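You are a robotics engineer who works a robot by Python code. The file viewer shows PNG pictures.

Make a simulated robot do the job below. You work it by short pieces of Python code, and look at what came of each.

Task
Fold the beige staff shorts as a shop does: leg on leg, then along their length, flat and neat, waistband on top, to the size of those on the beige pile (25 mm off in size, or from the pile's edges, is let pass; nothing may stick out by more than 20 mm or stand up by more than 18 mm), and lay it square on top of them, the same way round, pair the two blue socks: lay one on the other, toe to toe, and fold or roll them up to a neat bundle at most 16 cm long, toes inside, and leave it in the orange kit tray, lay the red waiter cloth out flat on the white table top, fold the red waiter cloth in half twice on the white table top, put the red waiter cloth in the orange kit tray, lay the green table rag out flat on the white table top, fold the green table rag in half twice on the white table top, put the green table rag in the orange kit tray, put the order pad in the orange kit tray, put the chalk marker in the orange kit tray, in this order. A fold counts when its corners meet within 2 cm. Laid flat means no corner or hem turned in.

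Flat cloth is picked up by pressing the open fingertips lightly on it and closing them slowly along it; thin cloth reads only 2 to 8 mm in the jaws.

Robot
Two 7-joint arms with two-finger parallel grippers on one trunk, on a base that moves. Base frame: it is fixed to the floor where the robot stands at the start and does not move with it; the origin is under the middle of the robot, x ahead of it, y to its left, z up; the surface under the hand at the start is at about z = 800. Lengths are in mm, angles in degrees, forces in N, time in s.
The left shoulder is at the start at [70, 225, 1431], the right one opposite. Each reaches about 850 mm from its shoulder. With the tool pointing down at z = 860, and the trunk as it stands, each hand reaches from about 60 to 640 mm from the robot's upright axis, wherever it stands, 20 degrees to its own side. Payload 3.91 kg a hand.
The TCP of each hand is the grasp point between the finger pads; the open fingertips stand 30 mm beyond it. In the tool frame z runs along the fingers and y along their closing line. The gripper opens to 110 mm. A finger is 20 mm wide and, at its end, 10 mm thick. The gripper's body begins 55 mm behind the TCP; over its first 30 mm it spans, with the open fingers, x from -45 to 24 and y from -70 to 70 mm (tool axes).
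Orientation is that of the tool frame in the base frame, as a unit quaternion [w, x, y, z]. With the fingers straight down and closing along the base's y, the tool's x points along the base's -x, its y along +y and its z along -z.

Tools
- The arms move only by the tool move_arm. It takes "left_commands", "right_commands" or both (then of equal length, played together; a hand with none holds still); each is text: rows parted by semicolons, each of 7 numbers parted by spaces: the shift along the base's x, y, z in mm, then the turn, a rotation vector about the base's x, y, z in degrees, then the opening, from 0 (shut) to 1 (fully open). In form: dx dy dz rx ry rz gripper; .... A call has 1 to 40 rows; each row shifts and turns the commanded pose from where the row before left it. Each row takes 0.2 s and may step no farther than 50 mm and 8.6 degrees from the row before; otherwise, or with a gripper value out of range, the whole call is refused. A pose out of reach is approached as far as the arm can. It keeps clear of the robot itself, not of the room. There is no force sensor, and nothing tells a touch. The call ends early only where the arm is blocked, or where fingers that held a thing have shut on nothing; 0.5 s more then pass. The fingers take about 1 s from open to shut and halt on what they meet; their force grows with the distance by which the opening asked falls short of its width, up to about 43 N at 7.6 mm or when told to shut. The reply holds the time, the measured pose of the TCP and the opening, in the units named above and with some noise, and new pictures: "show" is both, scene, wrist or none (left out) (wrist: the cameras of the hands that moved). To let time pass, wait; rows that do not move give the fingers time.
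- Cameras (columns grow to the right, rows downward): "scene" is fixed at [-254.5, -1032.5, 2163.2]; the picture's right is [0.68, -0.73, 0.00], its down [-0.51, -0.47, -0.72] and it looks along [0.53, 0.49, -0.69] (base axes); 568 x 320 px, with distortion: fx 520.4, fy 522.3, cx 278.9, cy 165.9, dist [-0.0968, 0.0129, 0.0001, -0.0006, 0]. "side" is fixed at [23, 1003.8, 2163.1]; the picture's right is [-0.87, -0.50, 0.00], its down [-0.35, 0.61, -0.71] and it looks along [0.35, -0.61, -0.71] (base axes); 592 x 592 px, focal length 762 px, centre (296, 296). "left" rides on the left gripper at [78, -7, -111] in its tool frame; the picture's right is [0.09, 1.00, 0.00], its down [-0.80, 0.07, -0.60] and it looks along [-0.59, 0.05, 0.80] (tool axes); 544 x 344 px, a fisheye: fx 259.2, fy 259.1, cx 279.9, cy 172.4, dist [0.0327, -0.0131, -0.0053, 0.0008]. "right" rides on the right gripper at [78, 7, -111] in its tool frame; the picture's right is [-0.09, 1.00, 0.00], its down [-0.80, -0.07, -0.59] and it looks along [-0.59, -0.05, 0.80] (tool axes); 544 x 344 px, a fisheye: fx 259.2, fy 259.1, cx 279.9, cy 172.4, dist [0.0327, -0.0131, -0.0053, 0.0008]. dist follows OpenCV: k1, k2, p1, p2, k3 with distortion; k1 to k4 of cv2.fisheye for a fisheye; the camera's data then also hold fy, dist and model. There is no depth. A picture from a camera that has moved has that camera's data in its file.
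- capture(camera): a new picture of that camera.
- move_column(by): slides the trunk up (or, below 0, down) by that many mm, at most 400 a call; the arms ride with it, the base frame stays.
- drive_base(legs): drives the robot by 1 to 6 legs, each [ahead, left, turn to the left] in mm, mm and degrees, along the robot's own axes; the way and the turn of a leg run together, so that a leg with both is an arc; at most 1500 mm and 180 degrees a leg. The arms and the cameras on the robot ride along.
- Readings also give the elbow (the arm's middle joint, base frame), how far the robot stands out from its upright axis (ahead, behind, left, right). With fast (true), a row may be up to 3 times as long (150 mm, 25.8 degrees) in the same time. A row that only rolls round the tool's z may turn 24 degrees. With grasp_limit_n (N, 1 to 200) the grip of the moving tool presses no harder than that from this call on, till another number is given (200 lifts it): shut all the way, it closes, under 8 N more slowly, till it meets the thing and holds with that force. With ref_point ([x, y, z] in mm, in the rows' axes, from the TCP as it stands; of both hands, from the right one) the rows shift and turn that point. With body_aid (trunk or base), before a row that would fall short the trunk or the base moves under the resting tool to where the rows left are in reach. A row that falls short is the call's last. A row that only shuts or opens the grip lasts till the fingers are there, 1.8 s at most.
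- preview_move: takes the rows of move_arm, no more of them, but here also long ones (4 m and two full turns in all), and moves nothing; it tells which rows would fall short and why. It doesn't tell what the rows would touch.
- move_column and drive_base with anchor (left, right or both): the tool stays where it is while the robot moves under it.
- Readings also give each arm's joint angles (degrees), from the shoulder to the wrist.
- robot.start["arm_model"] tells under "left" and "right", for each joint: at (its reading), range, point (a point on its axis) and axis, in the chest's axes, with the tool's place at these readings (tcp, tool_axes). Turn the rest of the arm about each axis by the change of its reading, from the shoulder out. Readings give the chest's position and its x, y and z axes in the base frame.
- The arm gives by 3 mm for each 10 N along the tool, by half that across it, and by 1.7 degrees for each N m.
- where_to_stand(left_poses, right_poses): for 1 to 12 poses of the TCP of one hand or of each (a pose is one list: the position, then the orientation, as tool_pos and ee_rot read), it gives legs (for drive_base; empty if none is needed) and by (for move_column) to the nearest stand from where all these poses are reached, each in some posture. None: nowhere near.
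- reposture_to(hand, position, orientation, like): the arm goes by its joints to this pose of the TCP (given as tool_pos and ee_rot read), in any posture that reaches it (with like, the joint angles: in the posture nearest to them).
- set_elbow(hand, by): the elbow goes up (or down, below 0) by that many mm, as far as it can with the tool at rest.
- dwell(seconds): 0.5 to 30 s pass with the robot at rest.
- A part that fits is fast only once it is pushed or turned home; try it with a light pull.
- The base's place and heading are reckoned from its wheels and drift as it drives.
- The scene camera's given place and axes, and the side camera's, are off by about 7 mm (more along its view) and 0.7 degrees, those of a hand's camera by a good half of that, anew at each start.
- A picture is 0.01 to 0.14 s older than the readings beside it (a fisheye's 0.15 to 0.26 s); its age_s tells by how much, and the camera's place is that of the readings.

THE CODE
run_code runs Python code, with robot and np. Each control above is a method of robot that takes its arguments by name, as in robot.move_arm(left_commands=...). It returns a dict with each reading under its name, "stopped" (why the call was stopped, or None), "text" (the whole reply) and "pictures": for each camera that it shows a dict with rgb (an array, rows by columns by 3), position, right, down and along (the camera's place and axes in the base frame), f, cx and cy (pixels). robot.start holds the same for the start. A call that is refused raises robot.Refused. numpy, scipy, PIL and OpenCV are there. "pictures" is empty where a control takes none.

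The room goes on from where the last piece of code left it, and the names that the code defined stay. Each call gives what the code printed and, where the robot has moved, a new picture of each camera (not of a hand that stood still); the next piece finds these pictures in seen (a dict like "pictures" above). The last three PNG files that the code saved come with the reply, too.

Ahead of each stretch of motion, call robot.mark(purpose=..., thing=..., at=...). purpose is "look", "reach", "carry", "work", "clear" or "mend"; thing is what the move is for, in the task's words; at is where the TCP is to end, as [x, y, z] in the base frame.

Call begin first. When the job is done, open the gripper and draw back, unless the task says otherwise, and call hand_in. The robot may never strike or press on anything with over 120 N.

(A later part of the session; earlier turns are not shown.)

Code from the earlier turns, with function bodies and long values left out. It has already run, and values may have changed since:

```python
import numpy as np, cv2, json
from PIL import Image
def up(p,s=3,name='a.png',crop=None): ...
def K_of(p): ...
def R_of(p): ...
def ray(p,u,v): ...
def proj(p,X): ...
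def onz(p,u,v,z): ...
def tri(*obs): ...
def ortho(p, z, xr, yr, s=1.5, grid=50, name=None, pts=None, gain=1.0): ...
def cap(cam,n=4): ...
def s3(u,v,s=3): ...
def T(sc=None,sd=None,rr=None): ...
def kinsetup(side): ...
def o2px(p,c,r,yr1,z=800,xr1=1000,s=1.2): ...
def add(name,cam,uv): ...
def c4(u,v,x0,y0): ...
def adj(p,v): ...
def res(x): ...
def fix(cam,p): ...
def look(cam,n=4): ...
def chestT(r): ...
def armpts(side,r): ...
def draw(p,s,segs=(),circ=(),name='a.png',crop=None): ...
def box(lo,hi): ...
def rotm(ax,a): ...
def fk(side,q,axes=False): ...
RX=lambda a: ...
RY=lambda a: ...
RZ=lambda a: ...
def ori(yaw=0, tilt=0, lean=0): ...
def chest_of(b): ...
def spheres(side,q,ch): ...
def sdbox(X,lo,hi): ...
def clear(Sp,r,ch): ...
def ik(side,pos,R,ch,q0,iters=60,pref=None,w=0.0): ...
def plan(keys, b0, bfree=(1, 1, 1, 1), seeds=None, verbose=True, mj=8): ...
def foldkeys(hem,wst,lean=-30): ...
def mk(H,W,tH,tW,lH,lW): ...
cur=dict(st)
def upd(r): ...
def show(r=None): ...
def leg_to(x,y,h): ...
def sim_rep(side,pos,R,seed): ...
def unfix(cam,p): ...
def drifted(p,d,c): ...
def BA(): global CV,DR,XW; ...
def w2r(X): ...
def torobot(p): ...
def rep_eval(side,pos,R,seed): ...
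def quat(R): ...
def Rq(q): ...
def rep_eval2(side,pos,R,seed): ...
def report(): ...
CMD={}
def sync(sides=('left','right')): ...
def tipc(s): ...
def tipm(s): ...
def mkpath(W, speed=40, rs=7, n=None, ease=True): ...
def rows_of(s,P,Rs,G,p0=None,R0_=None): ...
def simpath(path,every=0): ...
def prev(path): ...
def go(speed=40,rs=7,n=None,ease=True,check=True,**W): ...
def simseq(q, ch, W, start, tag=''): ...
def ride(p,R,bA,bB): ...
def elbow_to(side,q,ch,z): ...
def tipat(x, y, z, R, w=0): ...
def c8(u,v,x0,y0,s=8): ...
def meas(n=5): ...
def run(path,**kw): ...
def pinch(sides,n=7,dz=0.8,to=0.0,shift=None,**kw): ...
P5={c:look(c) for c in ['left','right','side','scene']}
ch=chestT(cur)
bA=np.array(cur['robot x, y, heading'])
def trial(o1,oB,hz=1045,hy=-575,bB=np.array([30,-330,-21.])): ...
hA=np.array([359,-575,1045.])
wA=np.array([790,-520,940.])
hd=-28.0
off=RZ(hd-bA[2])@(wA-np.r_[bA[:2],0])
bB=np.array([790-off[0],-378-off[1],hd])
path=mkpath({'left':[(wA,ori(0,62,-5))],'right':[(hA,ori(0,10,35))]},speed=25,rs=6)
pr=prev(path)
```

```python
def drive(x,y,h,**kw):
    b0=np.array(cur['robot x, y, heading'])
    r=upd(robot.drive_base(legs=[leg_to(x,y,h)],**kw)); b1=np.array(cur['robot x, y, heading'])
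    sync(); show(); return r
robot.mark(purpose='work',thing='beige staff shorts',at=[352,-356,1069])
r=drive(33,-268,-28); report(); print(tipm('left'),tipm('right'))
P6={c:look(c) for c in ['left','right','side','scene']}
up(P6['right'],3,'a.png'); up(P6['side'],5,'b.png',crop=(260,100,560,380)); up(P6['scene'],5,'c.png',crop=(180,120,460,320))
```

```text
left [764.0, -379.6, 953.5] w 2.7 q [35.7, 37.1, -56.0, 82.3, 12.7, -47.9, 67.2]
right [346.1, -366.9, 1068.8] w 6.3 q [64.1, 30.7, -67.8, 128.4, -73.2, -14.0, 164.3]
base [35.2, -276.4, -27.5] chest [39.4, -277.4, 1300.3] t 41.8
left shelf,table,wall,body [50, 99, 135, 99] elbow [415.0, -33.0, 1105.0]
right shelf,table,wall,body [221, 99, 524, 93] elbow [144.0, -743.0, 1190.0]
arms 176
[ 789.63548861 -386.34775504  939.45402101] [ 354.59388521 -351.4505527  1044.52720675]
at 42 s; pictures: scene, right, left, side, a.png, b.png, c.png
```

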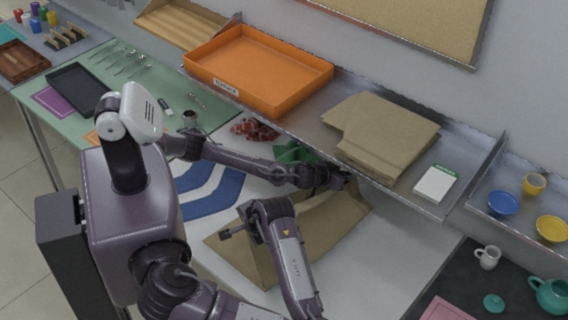

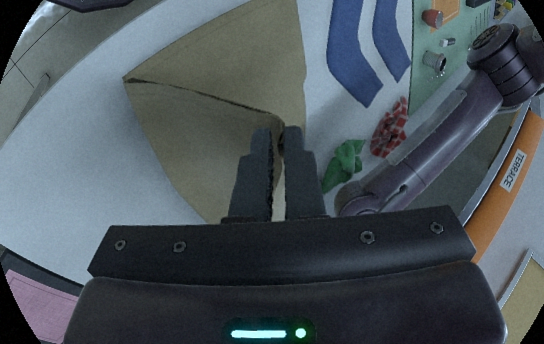

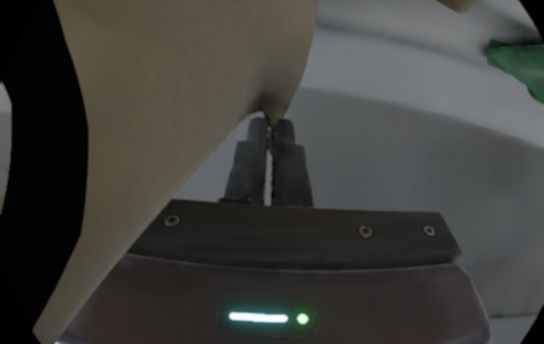

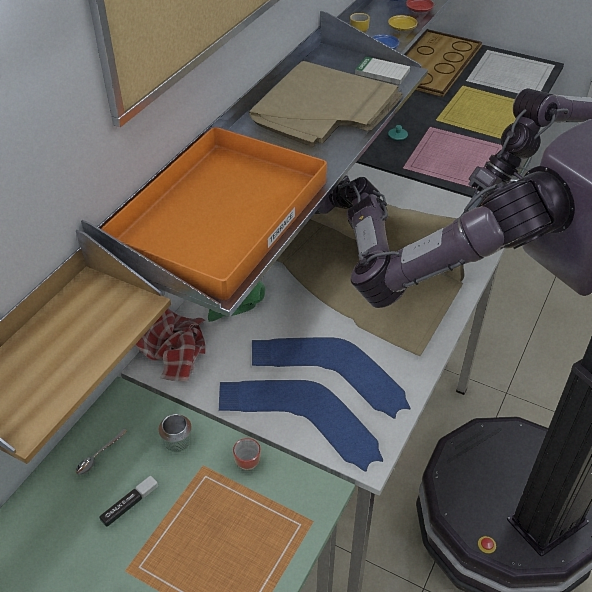

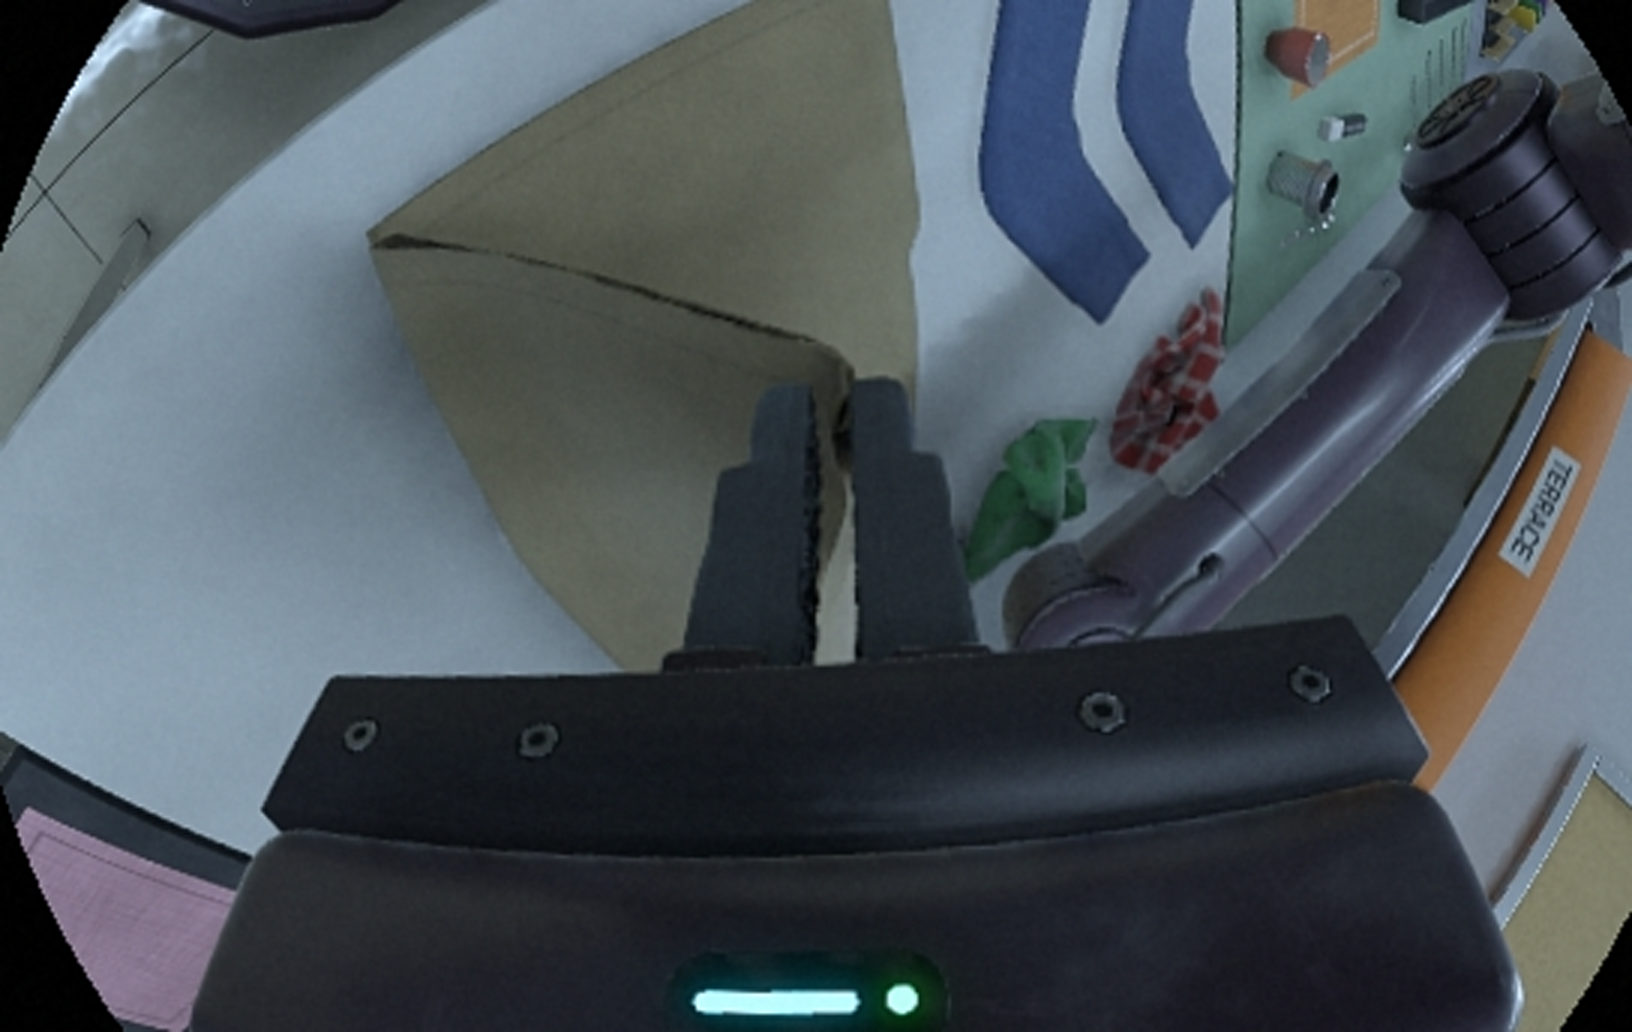

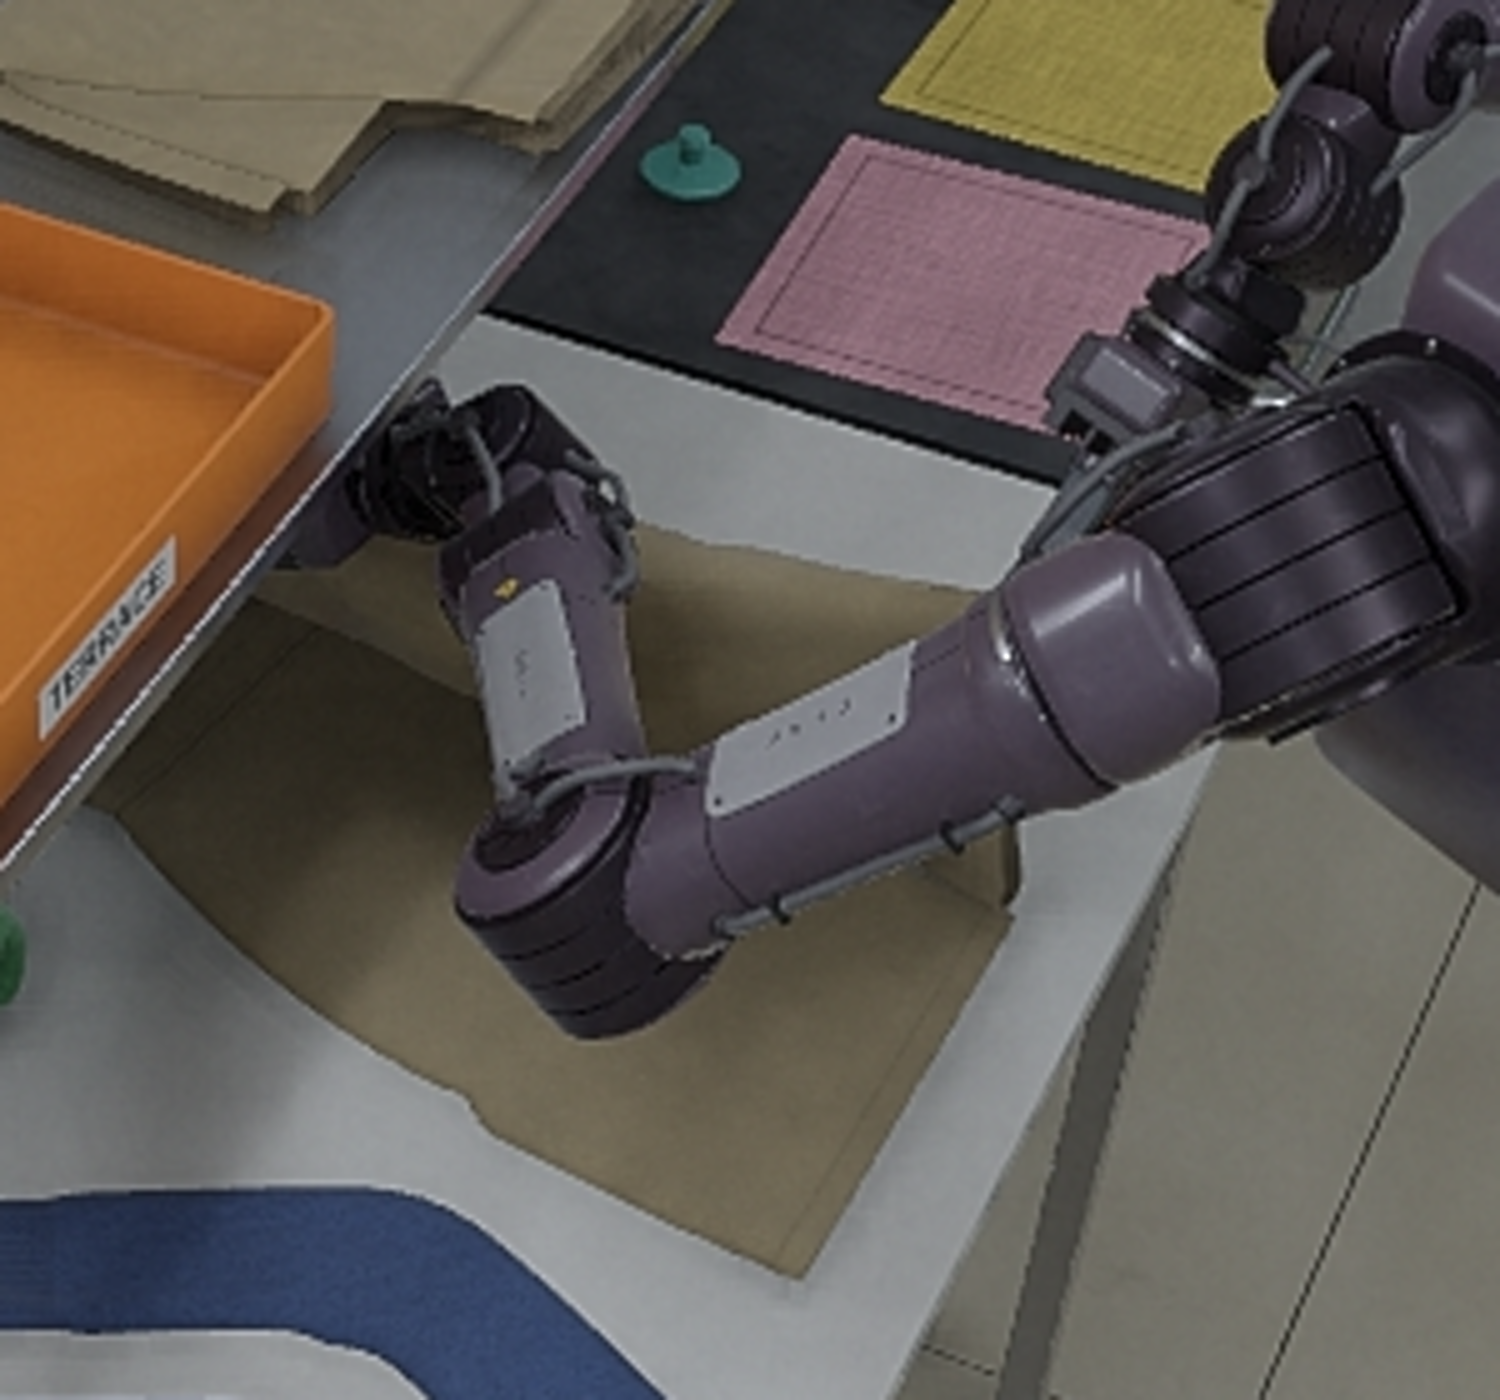

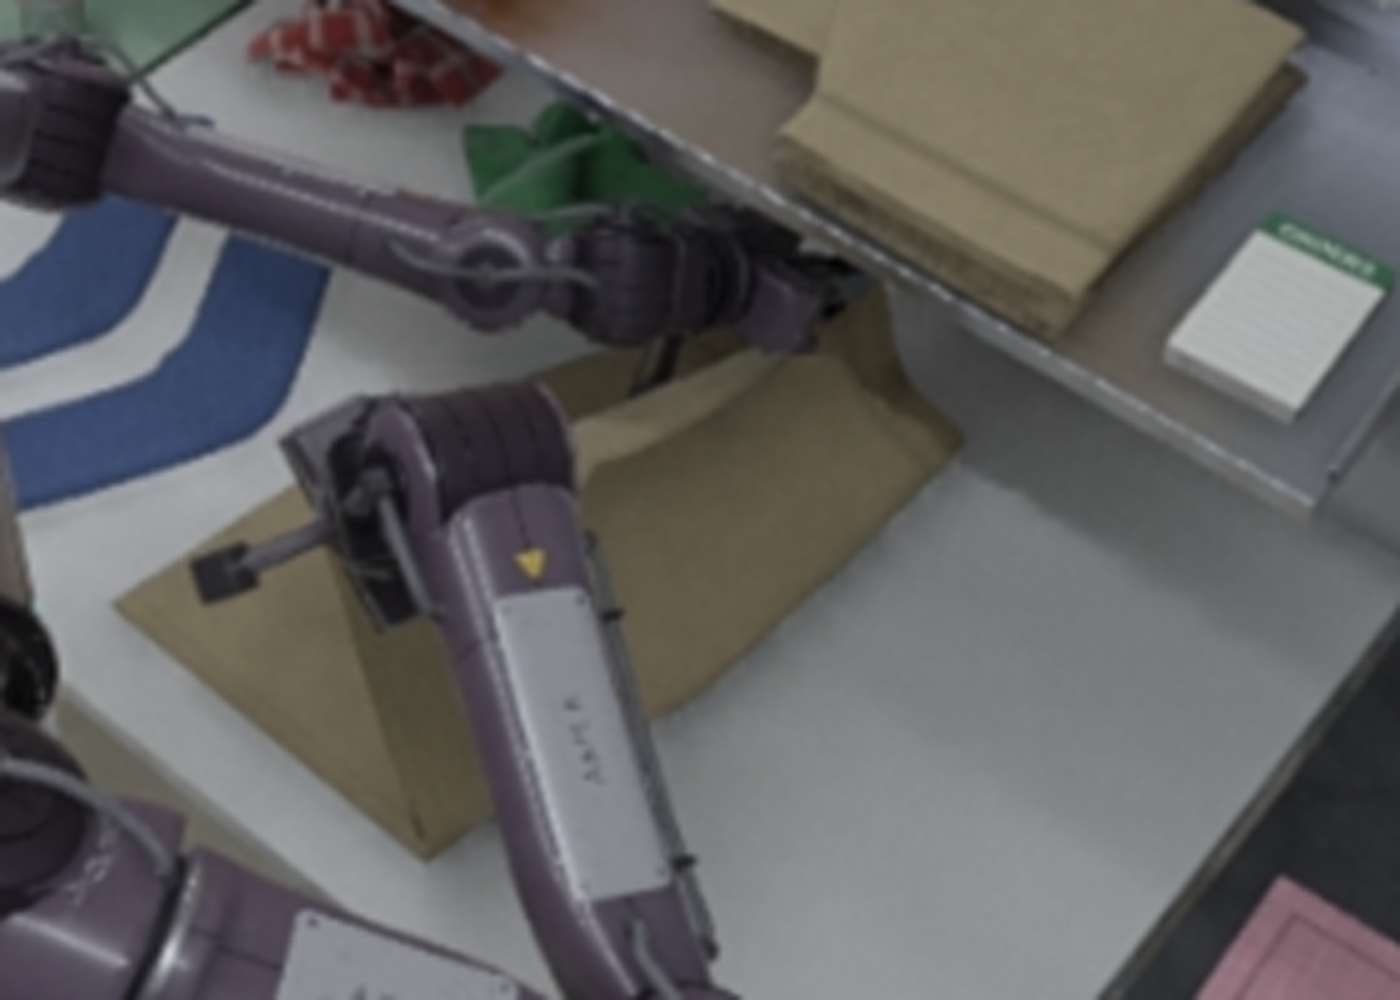

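```python
def cz(u,v,x0,y0,s): return ((u+.5)/s-.5+x0,(v+.5)/s-.5+y0)
for n,uv in dict(s1r=(1101,322),s1l=(1151,257),s2r=(1194,247),s2l=(1232,188)).items():
    X=onz(P6['right'],*s3(*uv),805); print(n,X.round(1),(XW[n]-X).round(1))
print('hem in (right cam)',onz(P6['right'],*s3(368,233),805).round(1),'side',onz(P6['side'],*cz(1016,916,260,100,5),805).round(1))
print('hem out side',onz(P6['side'],*cz(800,1280,260,100,5),806).round(1),'scene',onz(P6['scene'],*cz(114,605,180,120,5),806).round(1))
print('waist L scene',onz(P5['scene'],*cz(508,115,240,160,6),808).round(1),'fold at waist',onz(P6['scene'],*cz(964,438,180,120,5),806).round(1))
ortho(P6['right'],805,(250,900),(-600,250),1.5,name='a.png'); ortho(P6['side'],805,(250,900),(-600,250),1.5,name='b.png');ortho(P6['left'],806,(700,920),(-450,-100),3,grid=20,name='c.png')
```

```text
s1r [694.7   7.7 805. ] [ 5.7 -7.   2. ]
s1l [665.4  80.2 805. ] [ -4.3 -12.9   1.6]
s2r [692.7 151.4 805. ] [ 4.5 -6.9  1.6]
s2l [656.3 217.9 805. ] [ 0.5 -6.4  1.8]
hem in (right cam) [ 332.5 -422.   805. ] side [ 333.6 -432.5  805. ]
hem out side [ 334.4 -150.1  806. ] scene [ 334.4 -149.7  806. ]
waist L scene [ 815.6 -267.6  808. ] fold at waist [ 823.5 -474.7  806. ]
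at 42 s; pictures: a.png, b.png, c.png
```

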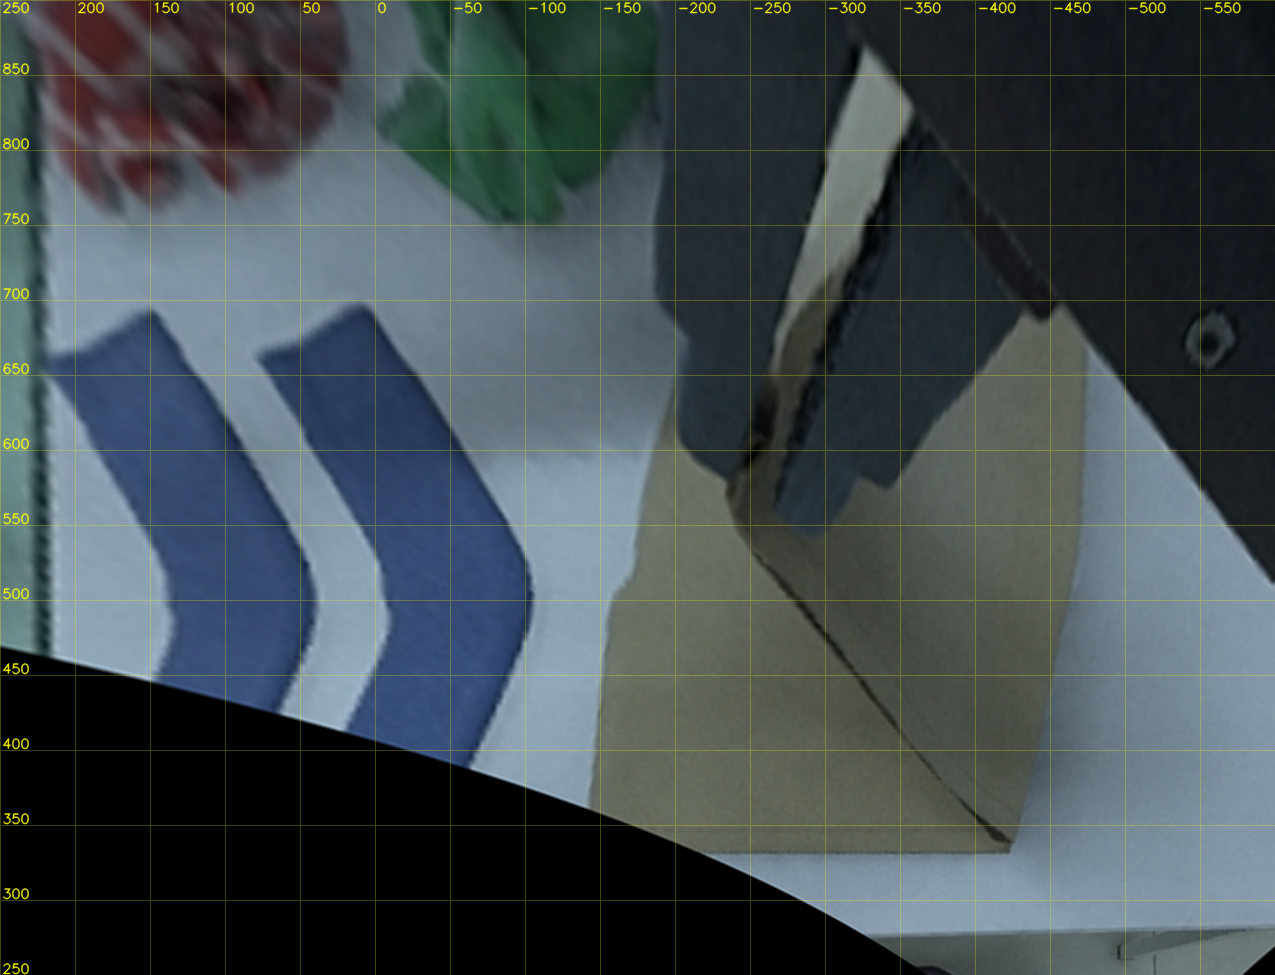

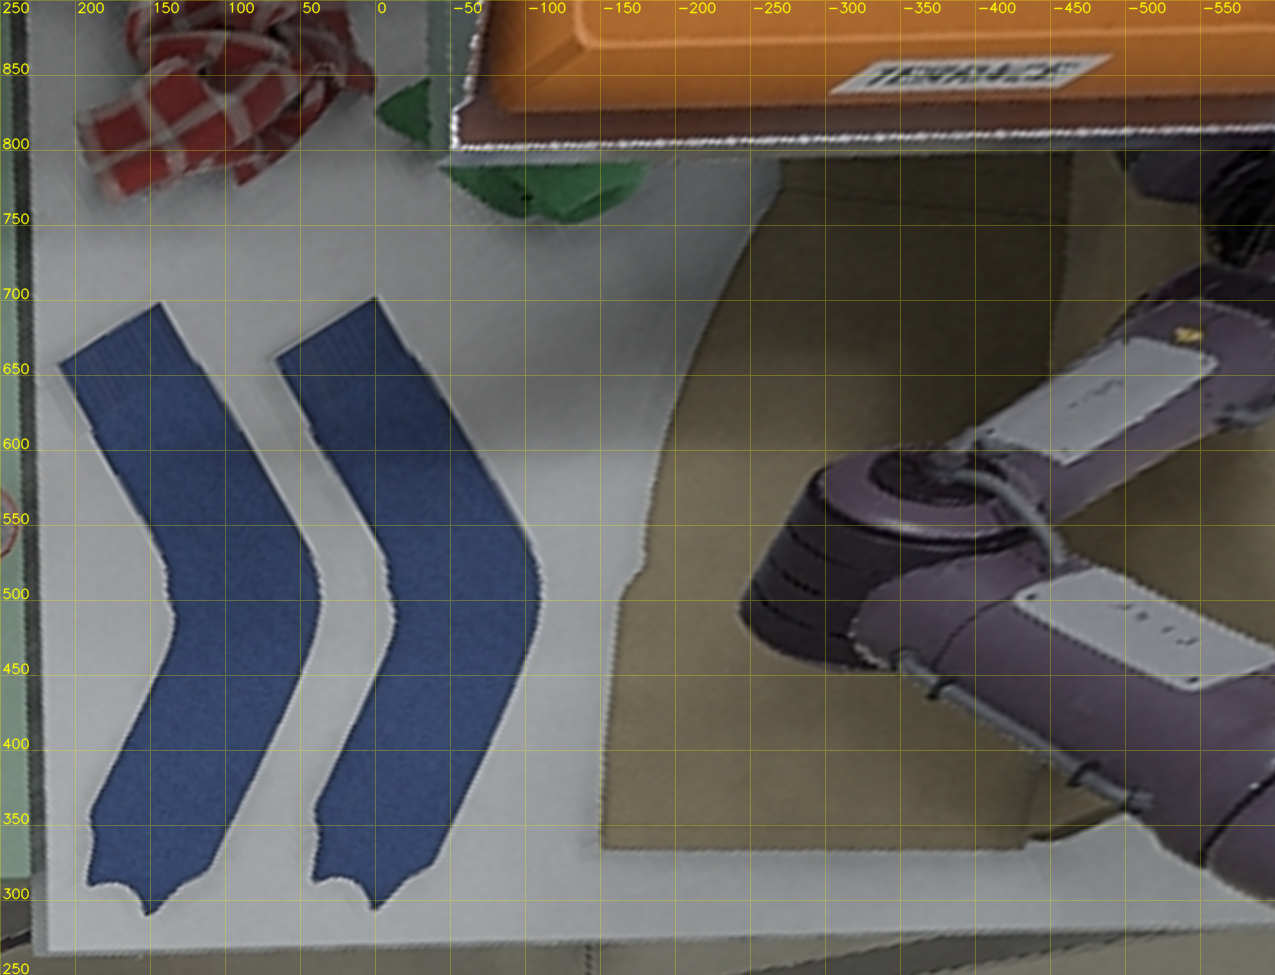

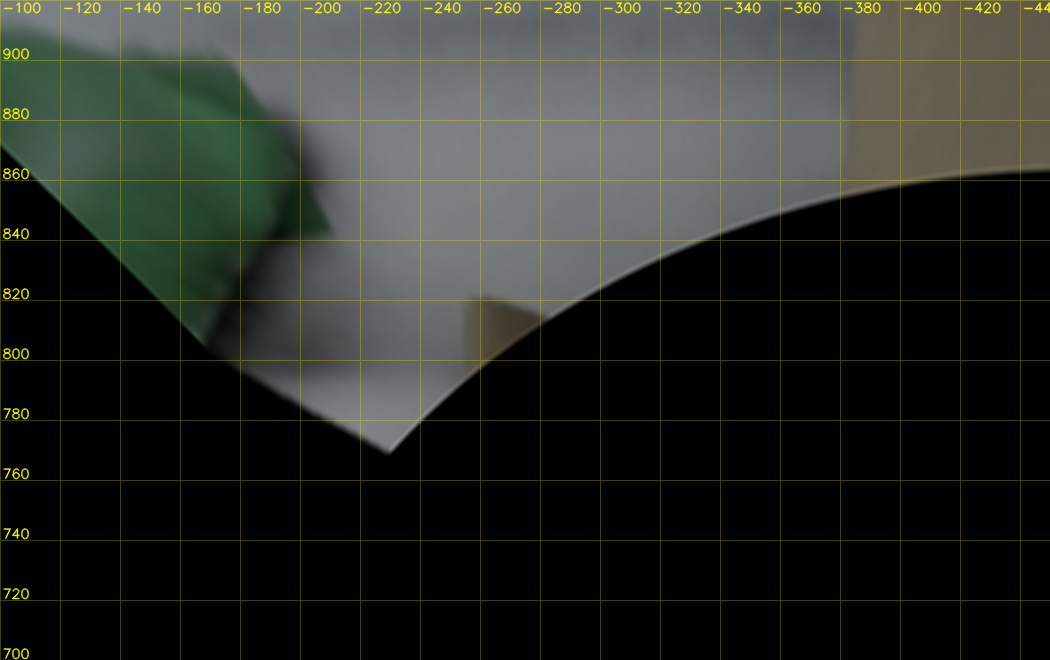

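```python
DRIFT=[np.array([2.,-8,0]),np.zeros(3)]
def camline(path):
    out=[]
    for i in range(len(path['left'][0])):
        pl,Rl=path['left'][0][i],path['left'][1][i]; a=pl+30*Rl[:,2]; b=path['right'][0][i]+30*path['right'][1][i][:,2]
        c=pl+Rl@np.array([78,-7,-111]); u=(c-a)@(b-a)/((b-a)@(b-a)); d=c-(a+u*(b-a)); out.append((int(d[1]),int(d[2]),int(np.linalg.norm(b-a))))
    print(out)
path=mkpath({'left':[((790,-345,893),ori(-12,38,-12)),((792,-308,852),ori(-8,28,-15)),((793,-292,832),ori(-5,28,-15))],
 'right':[((356,-305,985),ori(-10,14,28)),((354,-232,895),ori(-6,18,18)),((352,-188,842),ori(-4,18,10))]},speed=22,rs=5)
camline(path); simpath(path); pr=prev(path)
```

```text
[(15, -31, 448), (17, -18, 447), (19, -4, 447), (20, 9, 446), (22, 23, 445), (22, 34, 445), (19, 41, 444), (17, 49, 444), (14, 57, 444), (12, 65, 445), (9, 73, 446), (5, 76, 448), (0, 79, 450), (-2, 82, 452), (-3, 83, 453)]
sim N 15 arms 92 | left shelf,table,wall,body [  5  82 102  99] err 0 q [ 34.  32. -25.  59. -41. -38.  83.] | right shelf,table,wall,body [218  99 521  46] err 0 q [  55.  -15. -101.   87.  -68.  -49.  159.]
preview: every row is in reach
at 42 s; pictures: scene, side
```

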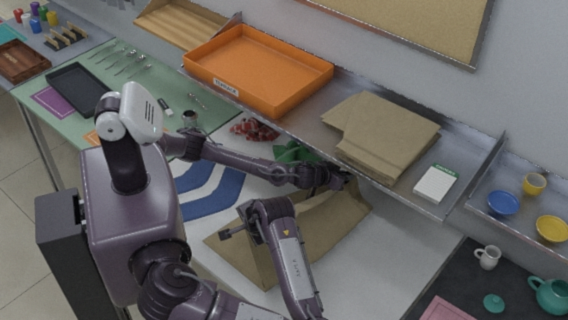

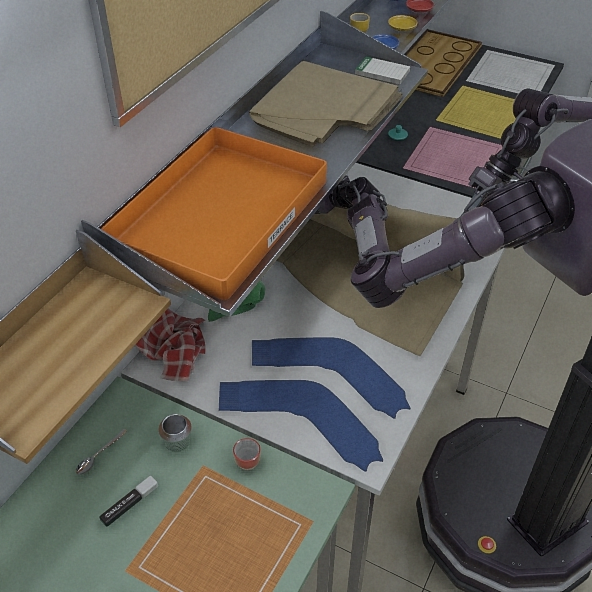

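```python
path=mkpath({'left':[((789,-346,880),ori(-12,47,-16)),((790,-312,843),ori(-9,36,-20)),((791,-295,828),ori(-6,33,-20))],
 'right':[((356,-305,965),ori(-10,14,28)),((354,-235,880),ori(-6,18,18)),((353,-190,836),ori(-4,18,10))]},speed=22,rs=5)
camline(path); simpath(path); pr=prev(path)
ch=chestT(cur); q=np.array(cur['left_joint angles']); cl=[]
for P,R in zip(*path['left'][:2]):
    q,e=ik('left',P,R,ch,q); Sp,r_,_,_=spheres('left',q,ch); cl.append(int(clear(Sp,r_,ch)[0].min()))
print(cl)
if 'every row' in pr['text'] and min(cl)>22:
    robot.mark(purpose='work',thing='beige staff shorts',at=list(path['right'][0][-1])); r=run(path); report()
    P7={c:look(c) for c in ['left','right','side','scene']}
    up(P7['right'],3,'a.png'); up(P7['left'],3,'b.png'); up(P7['scene'],5,'c.png',crop=(180,120,460,320))
```

```text
[(15, -32, 448), (17, -22, 446), (18, -11, 445), (20, 0, 444), (21, 10, 442), (20, 18, 442), (18, 27, 442), (16, 35, 442), (15, 44, 443), (13, 53, 444), (9, 59, 445), (5, 64, 447), (1, 69, 449), (0, 71, 450)]
sim N 14 arms 112 | left shelf,table,wall,body [ 40  68 112  99] err 0 q [ 31.  37. -32.  64. -34. -28.  88.] | right shelf,table,wall,body [218  99 521  50] err 0 q [  52.  -14. -100.   86.  -67.  -51.  156.]
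preview: every row is in reach
[55, 54, 51, 47, 43, 42, 42, 41, 40, 40, 42, 44, 45, 45]
left tip [ 791.3 -295.6  828.1] err [ 0.3 -0.7  0.1] w 2.7 q [30, 38, -32, 65, -34, -29, 89]
right tip [ 352.8 -191.1  836.1] err [-0.3 -1.1  0.1] w 6.3 q [45, -11, -94, 87, -68, -58, 149]
left shelf,table,wall,body [44, 70, 114, 99] elbow [404.0, -18.0, 1099.0]
right shelf,table,wall,body [240, 99, 534, 47] elbow [208.0, -533.0, 1093.0]
arms 115
at 46 s; pictures: scene, right, left, side, a.png, b.png, c.png
```

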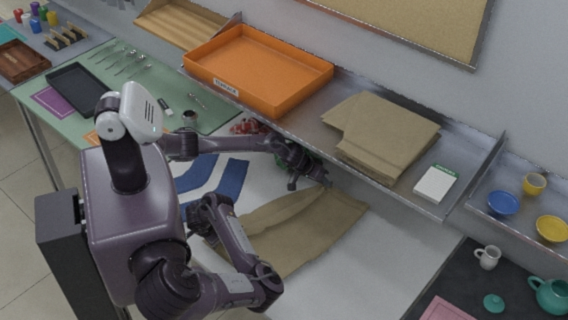

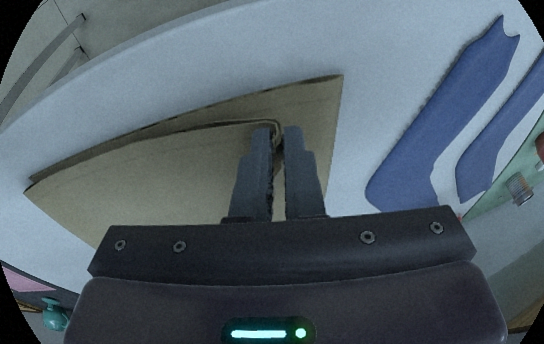

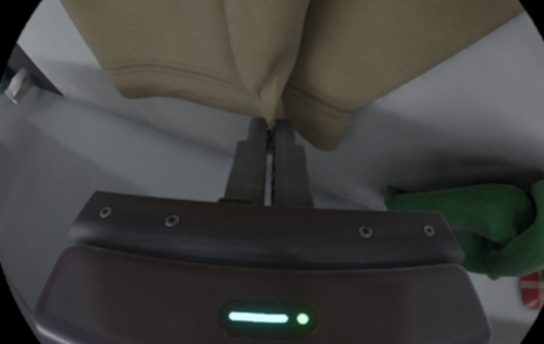

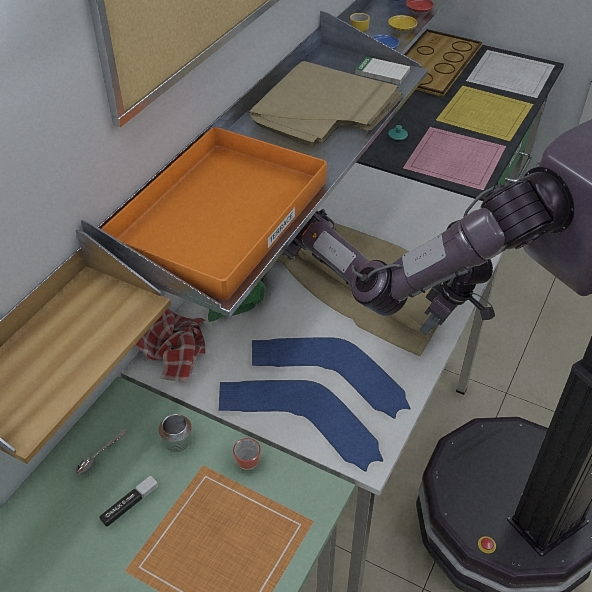

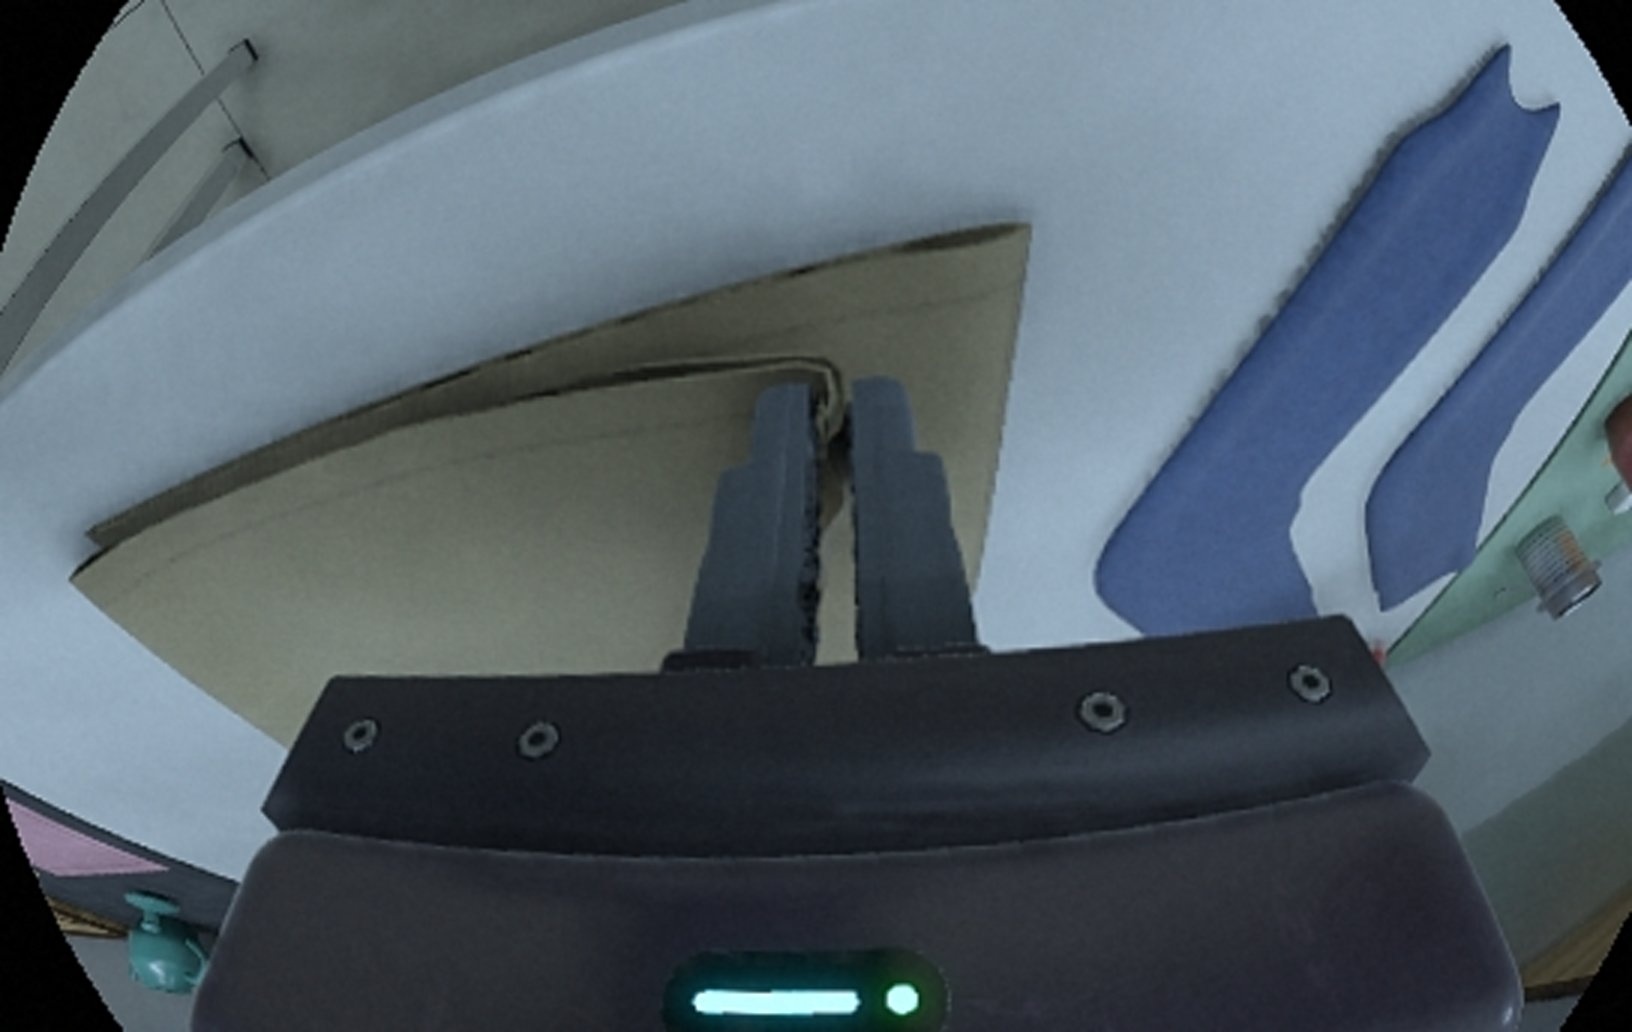

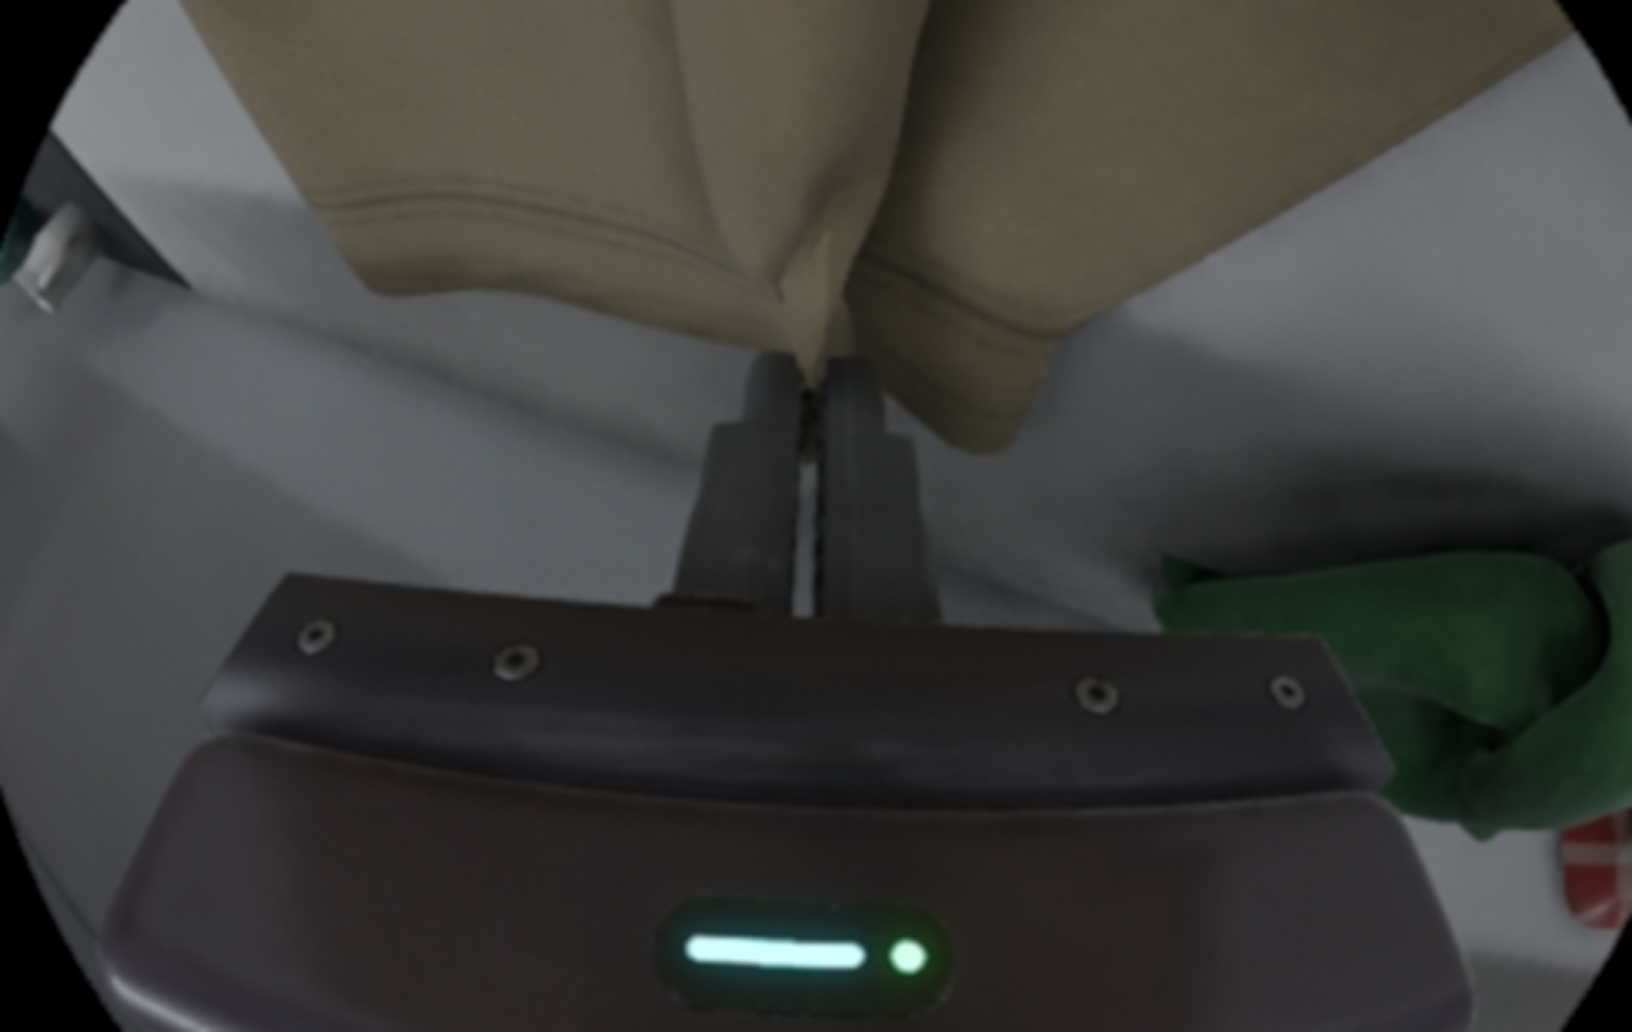

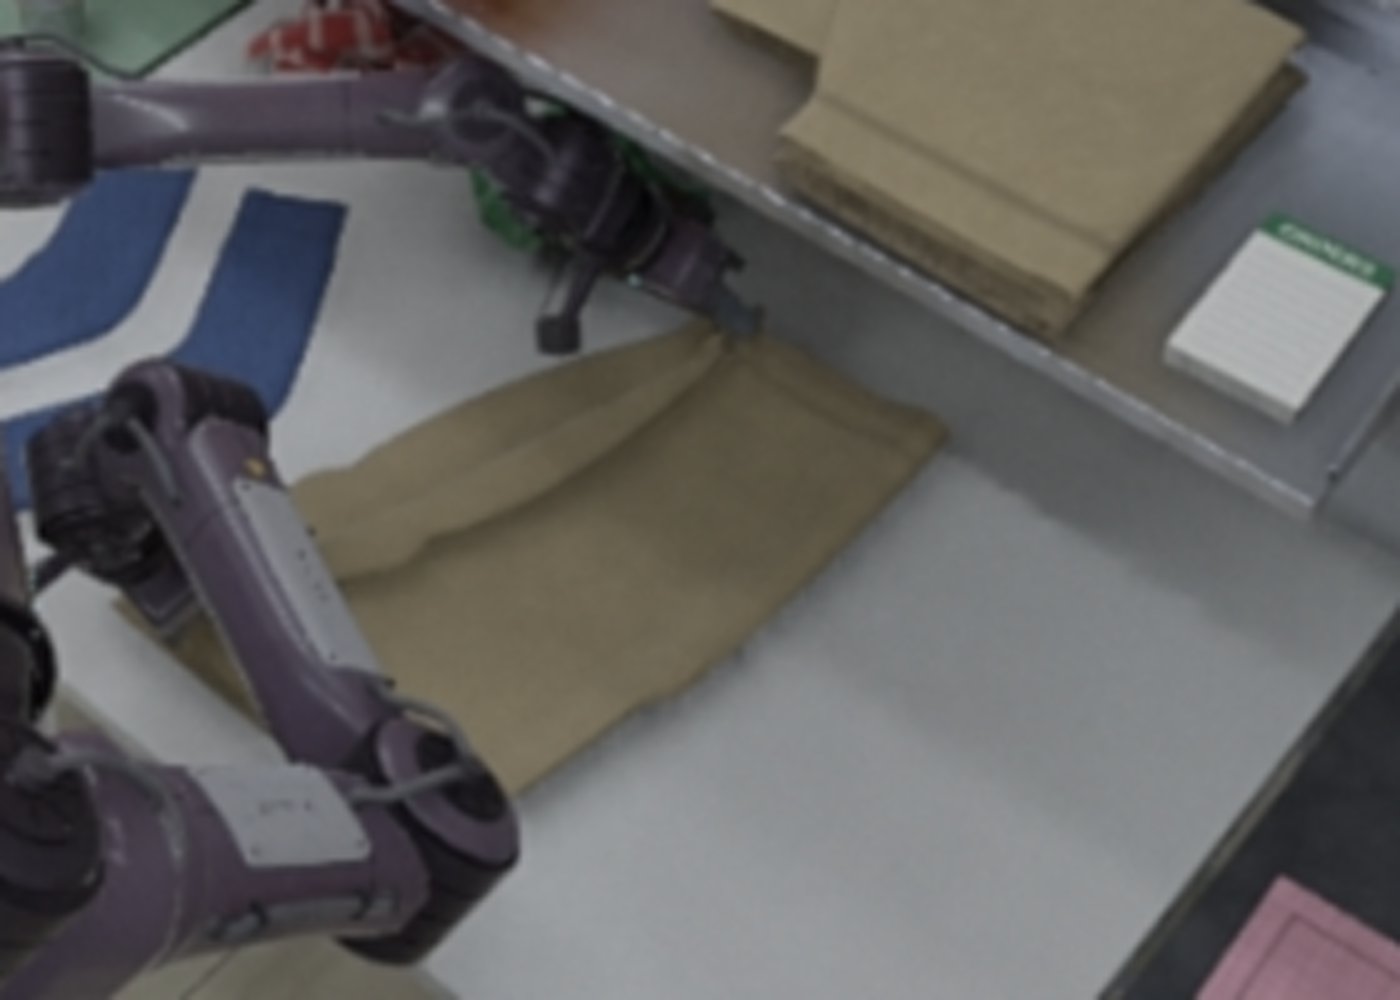

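```python
a=ortho(P7['right'],806,(290,480),(-470,-100),4,grid=20); b=ortho(P7['left'],808,(690,880),(-530,-160),4,grid=20,gain=1.3)
Image.fromarray(np.vstack([a,b])).save('a.png')
ortho(torobot(P7['scene']),808,(280,880),(-550,-100),2,name='b.png')
```

```text
at 46 s; pictures: a.png, b.png
```

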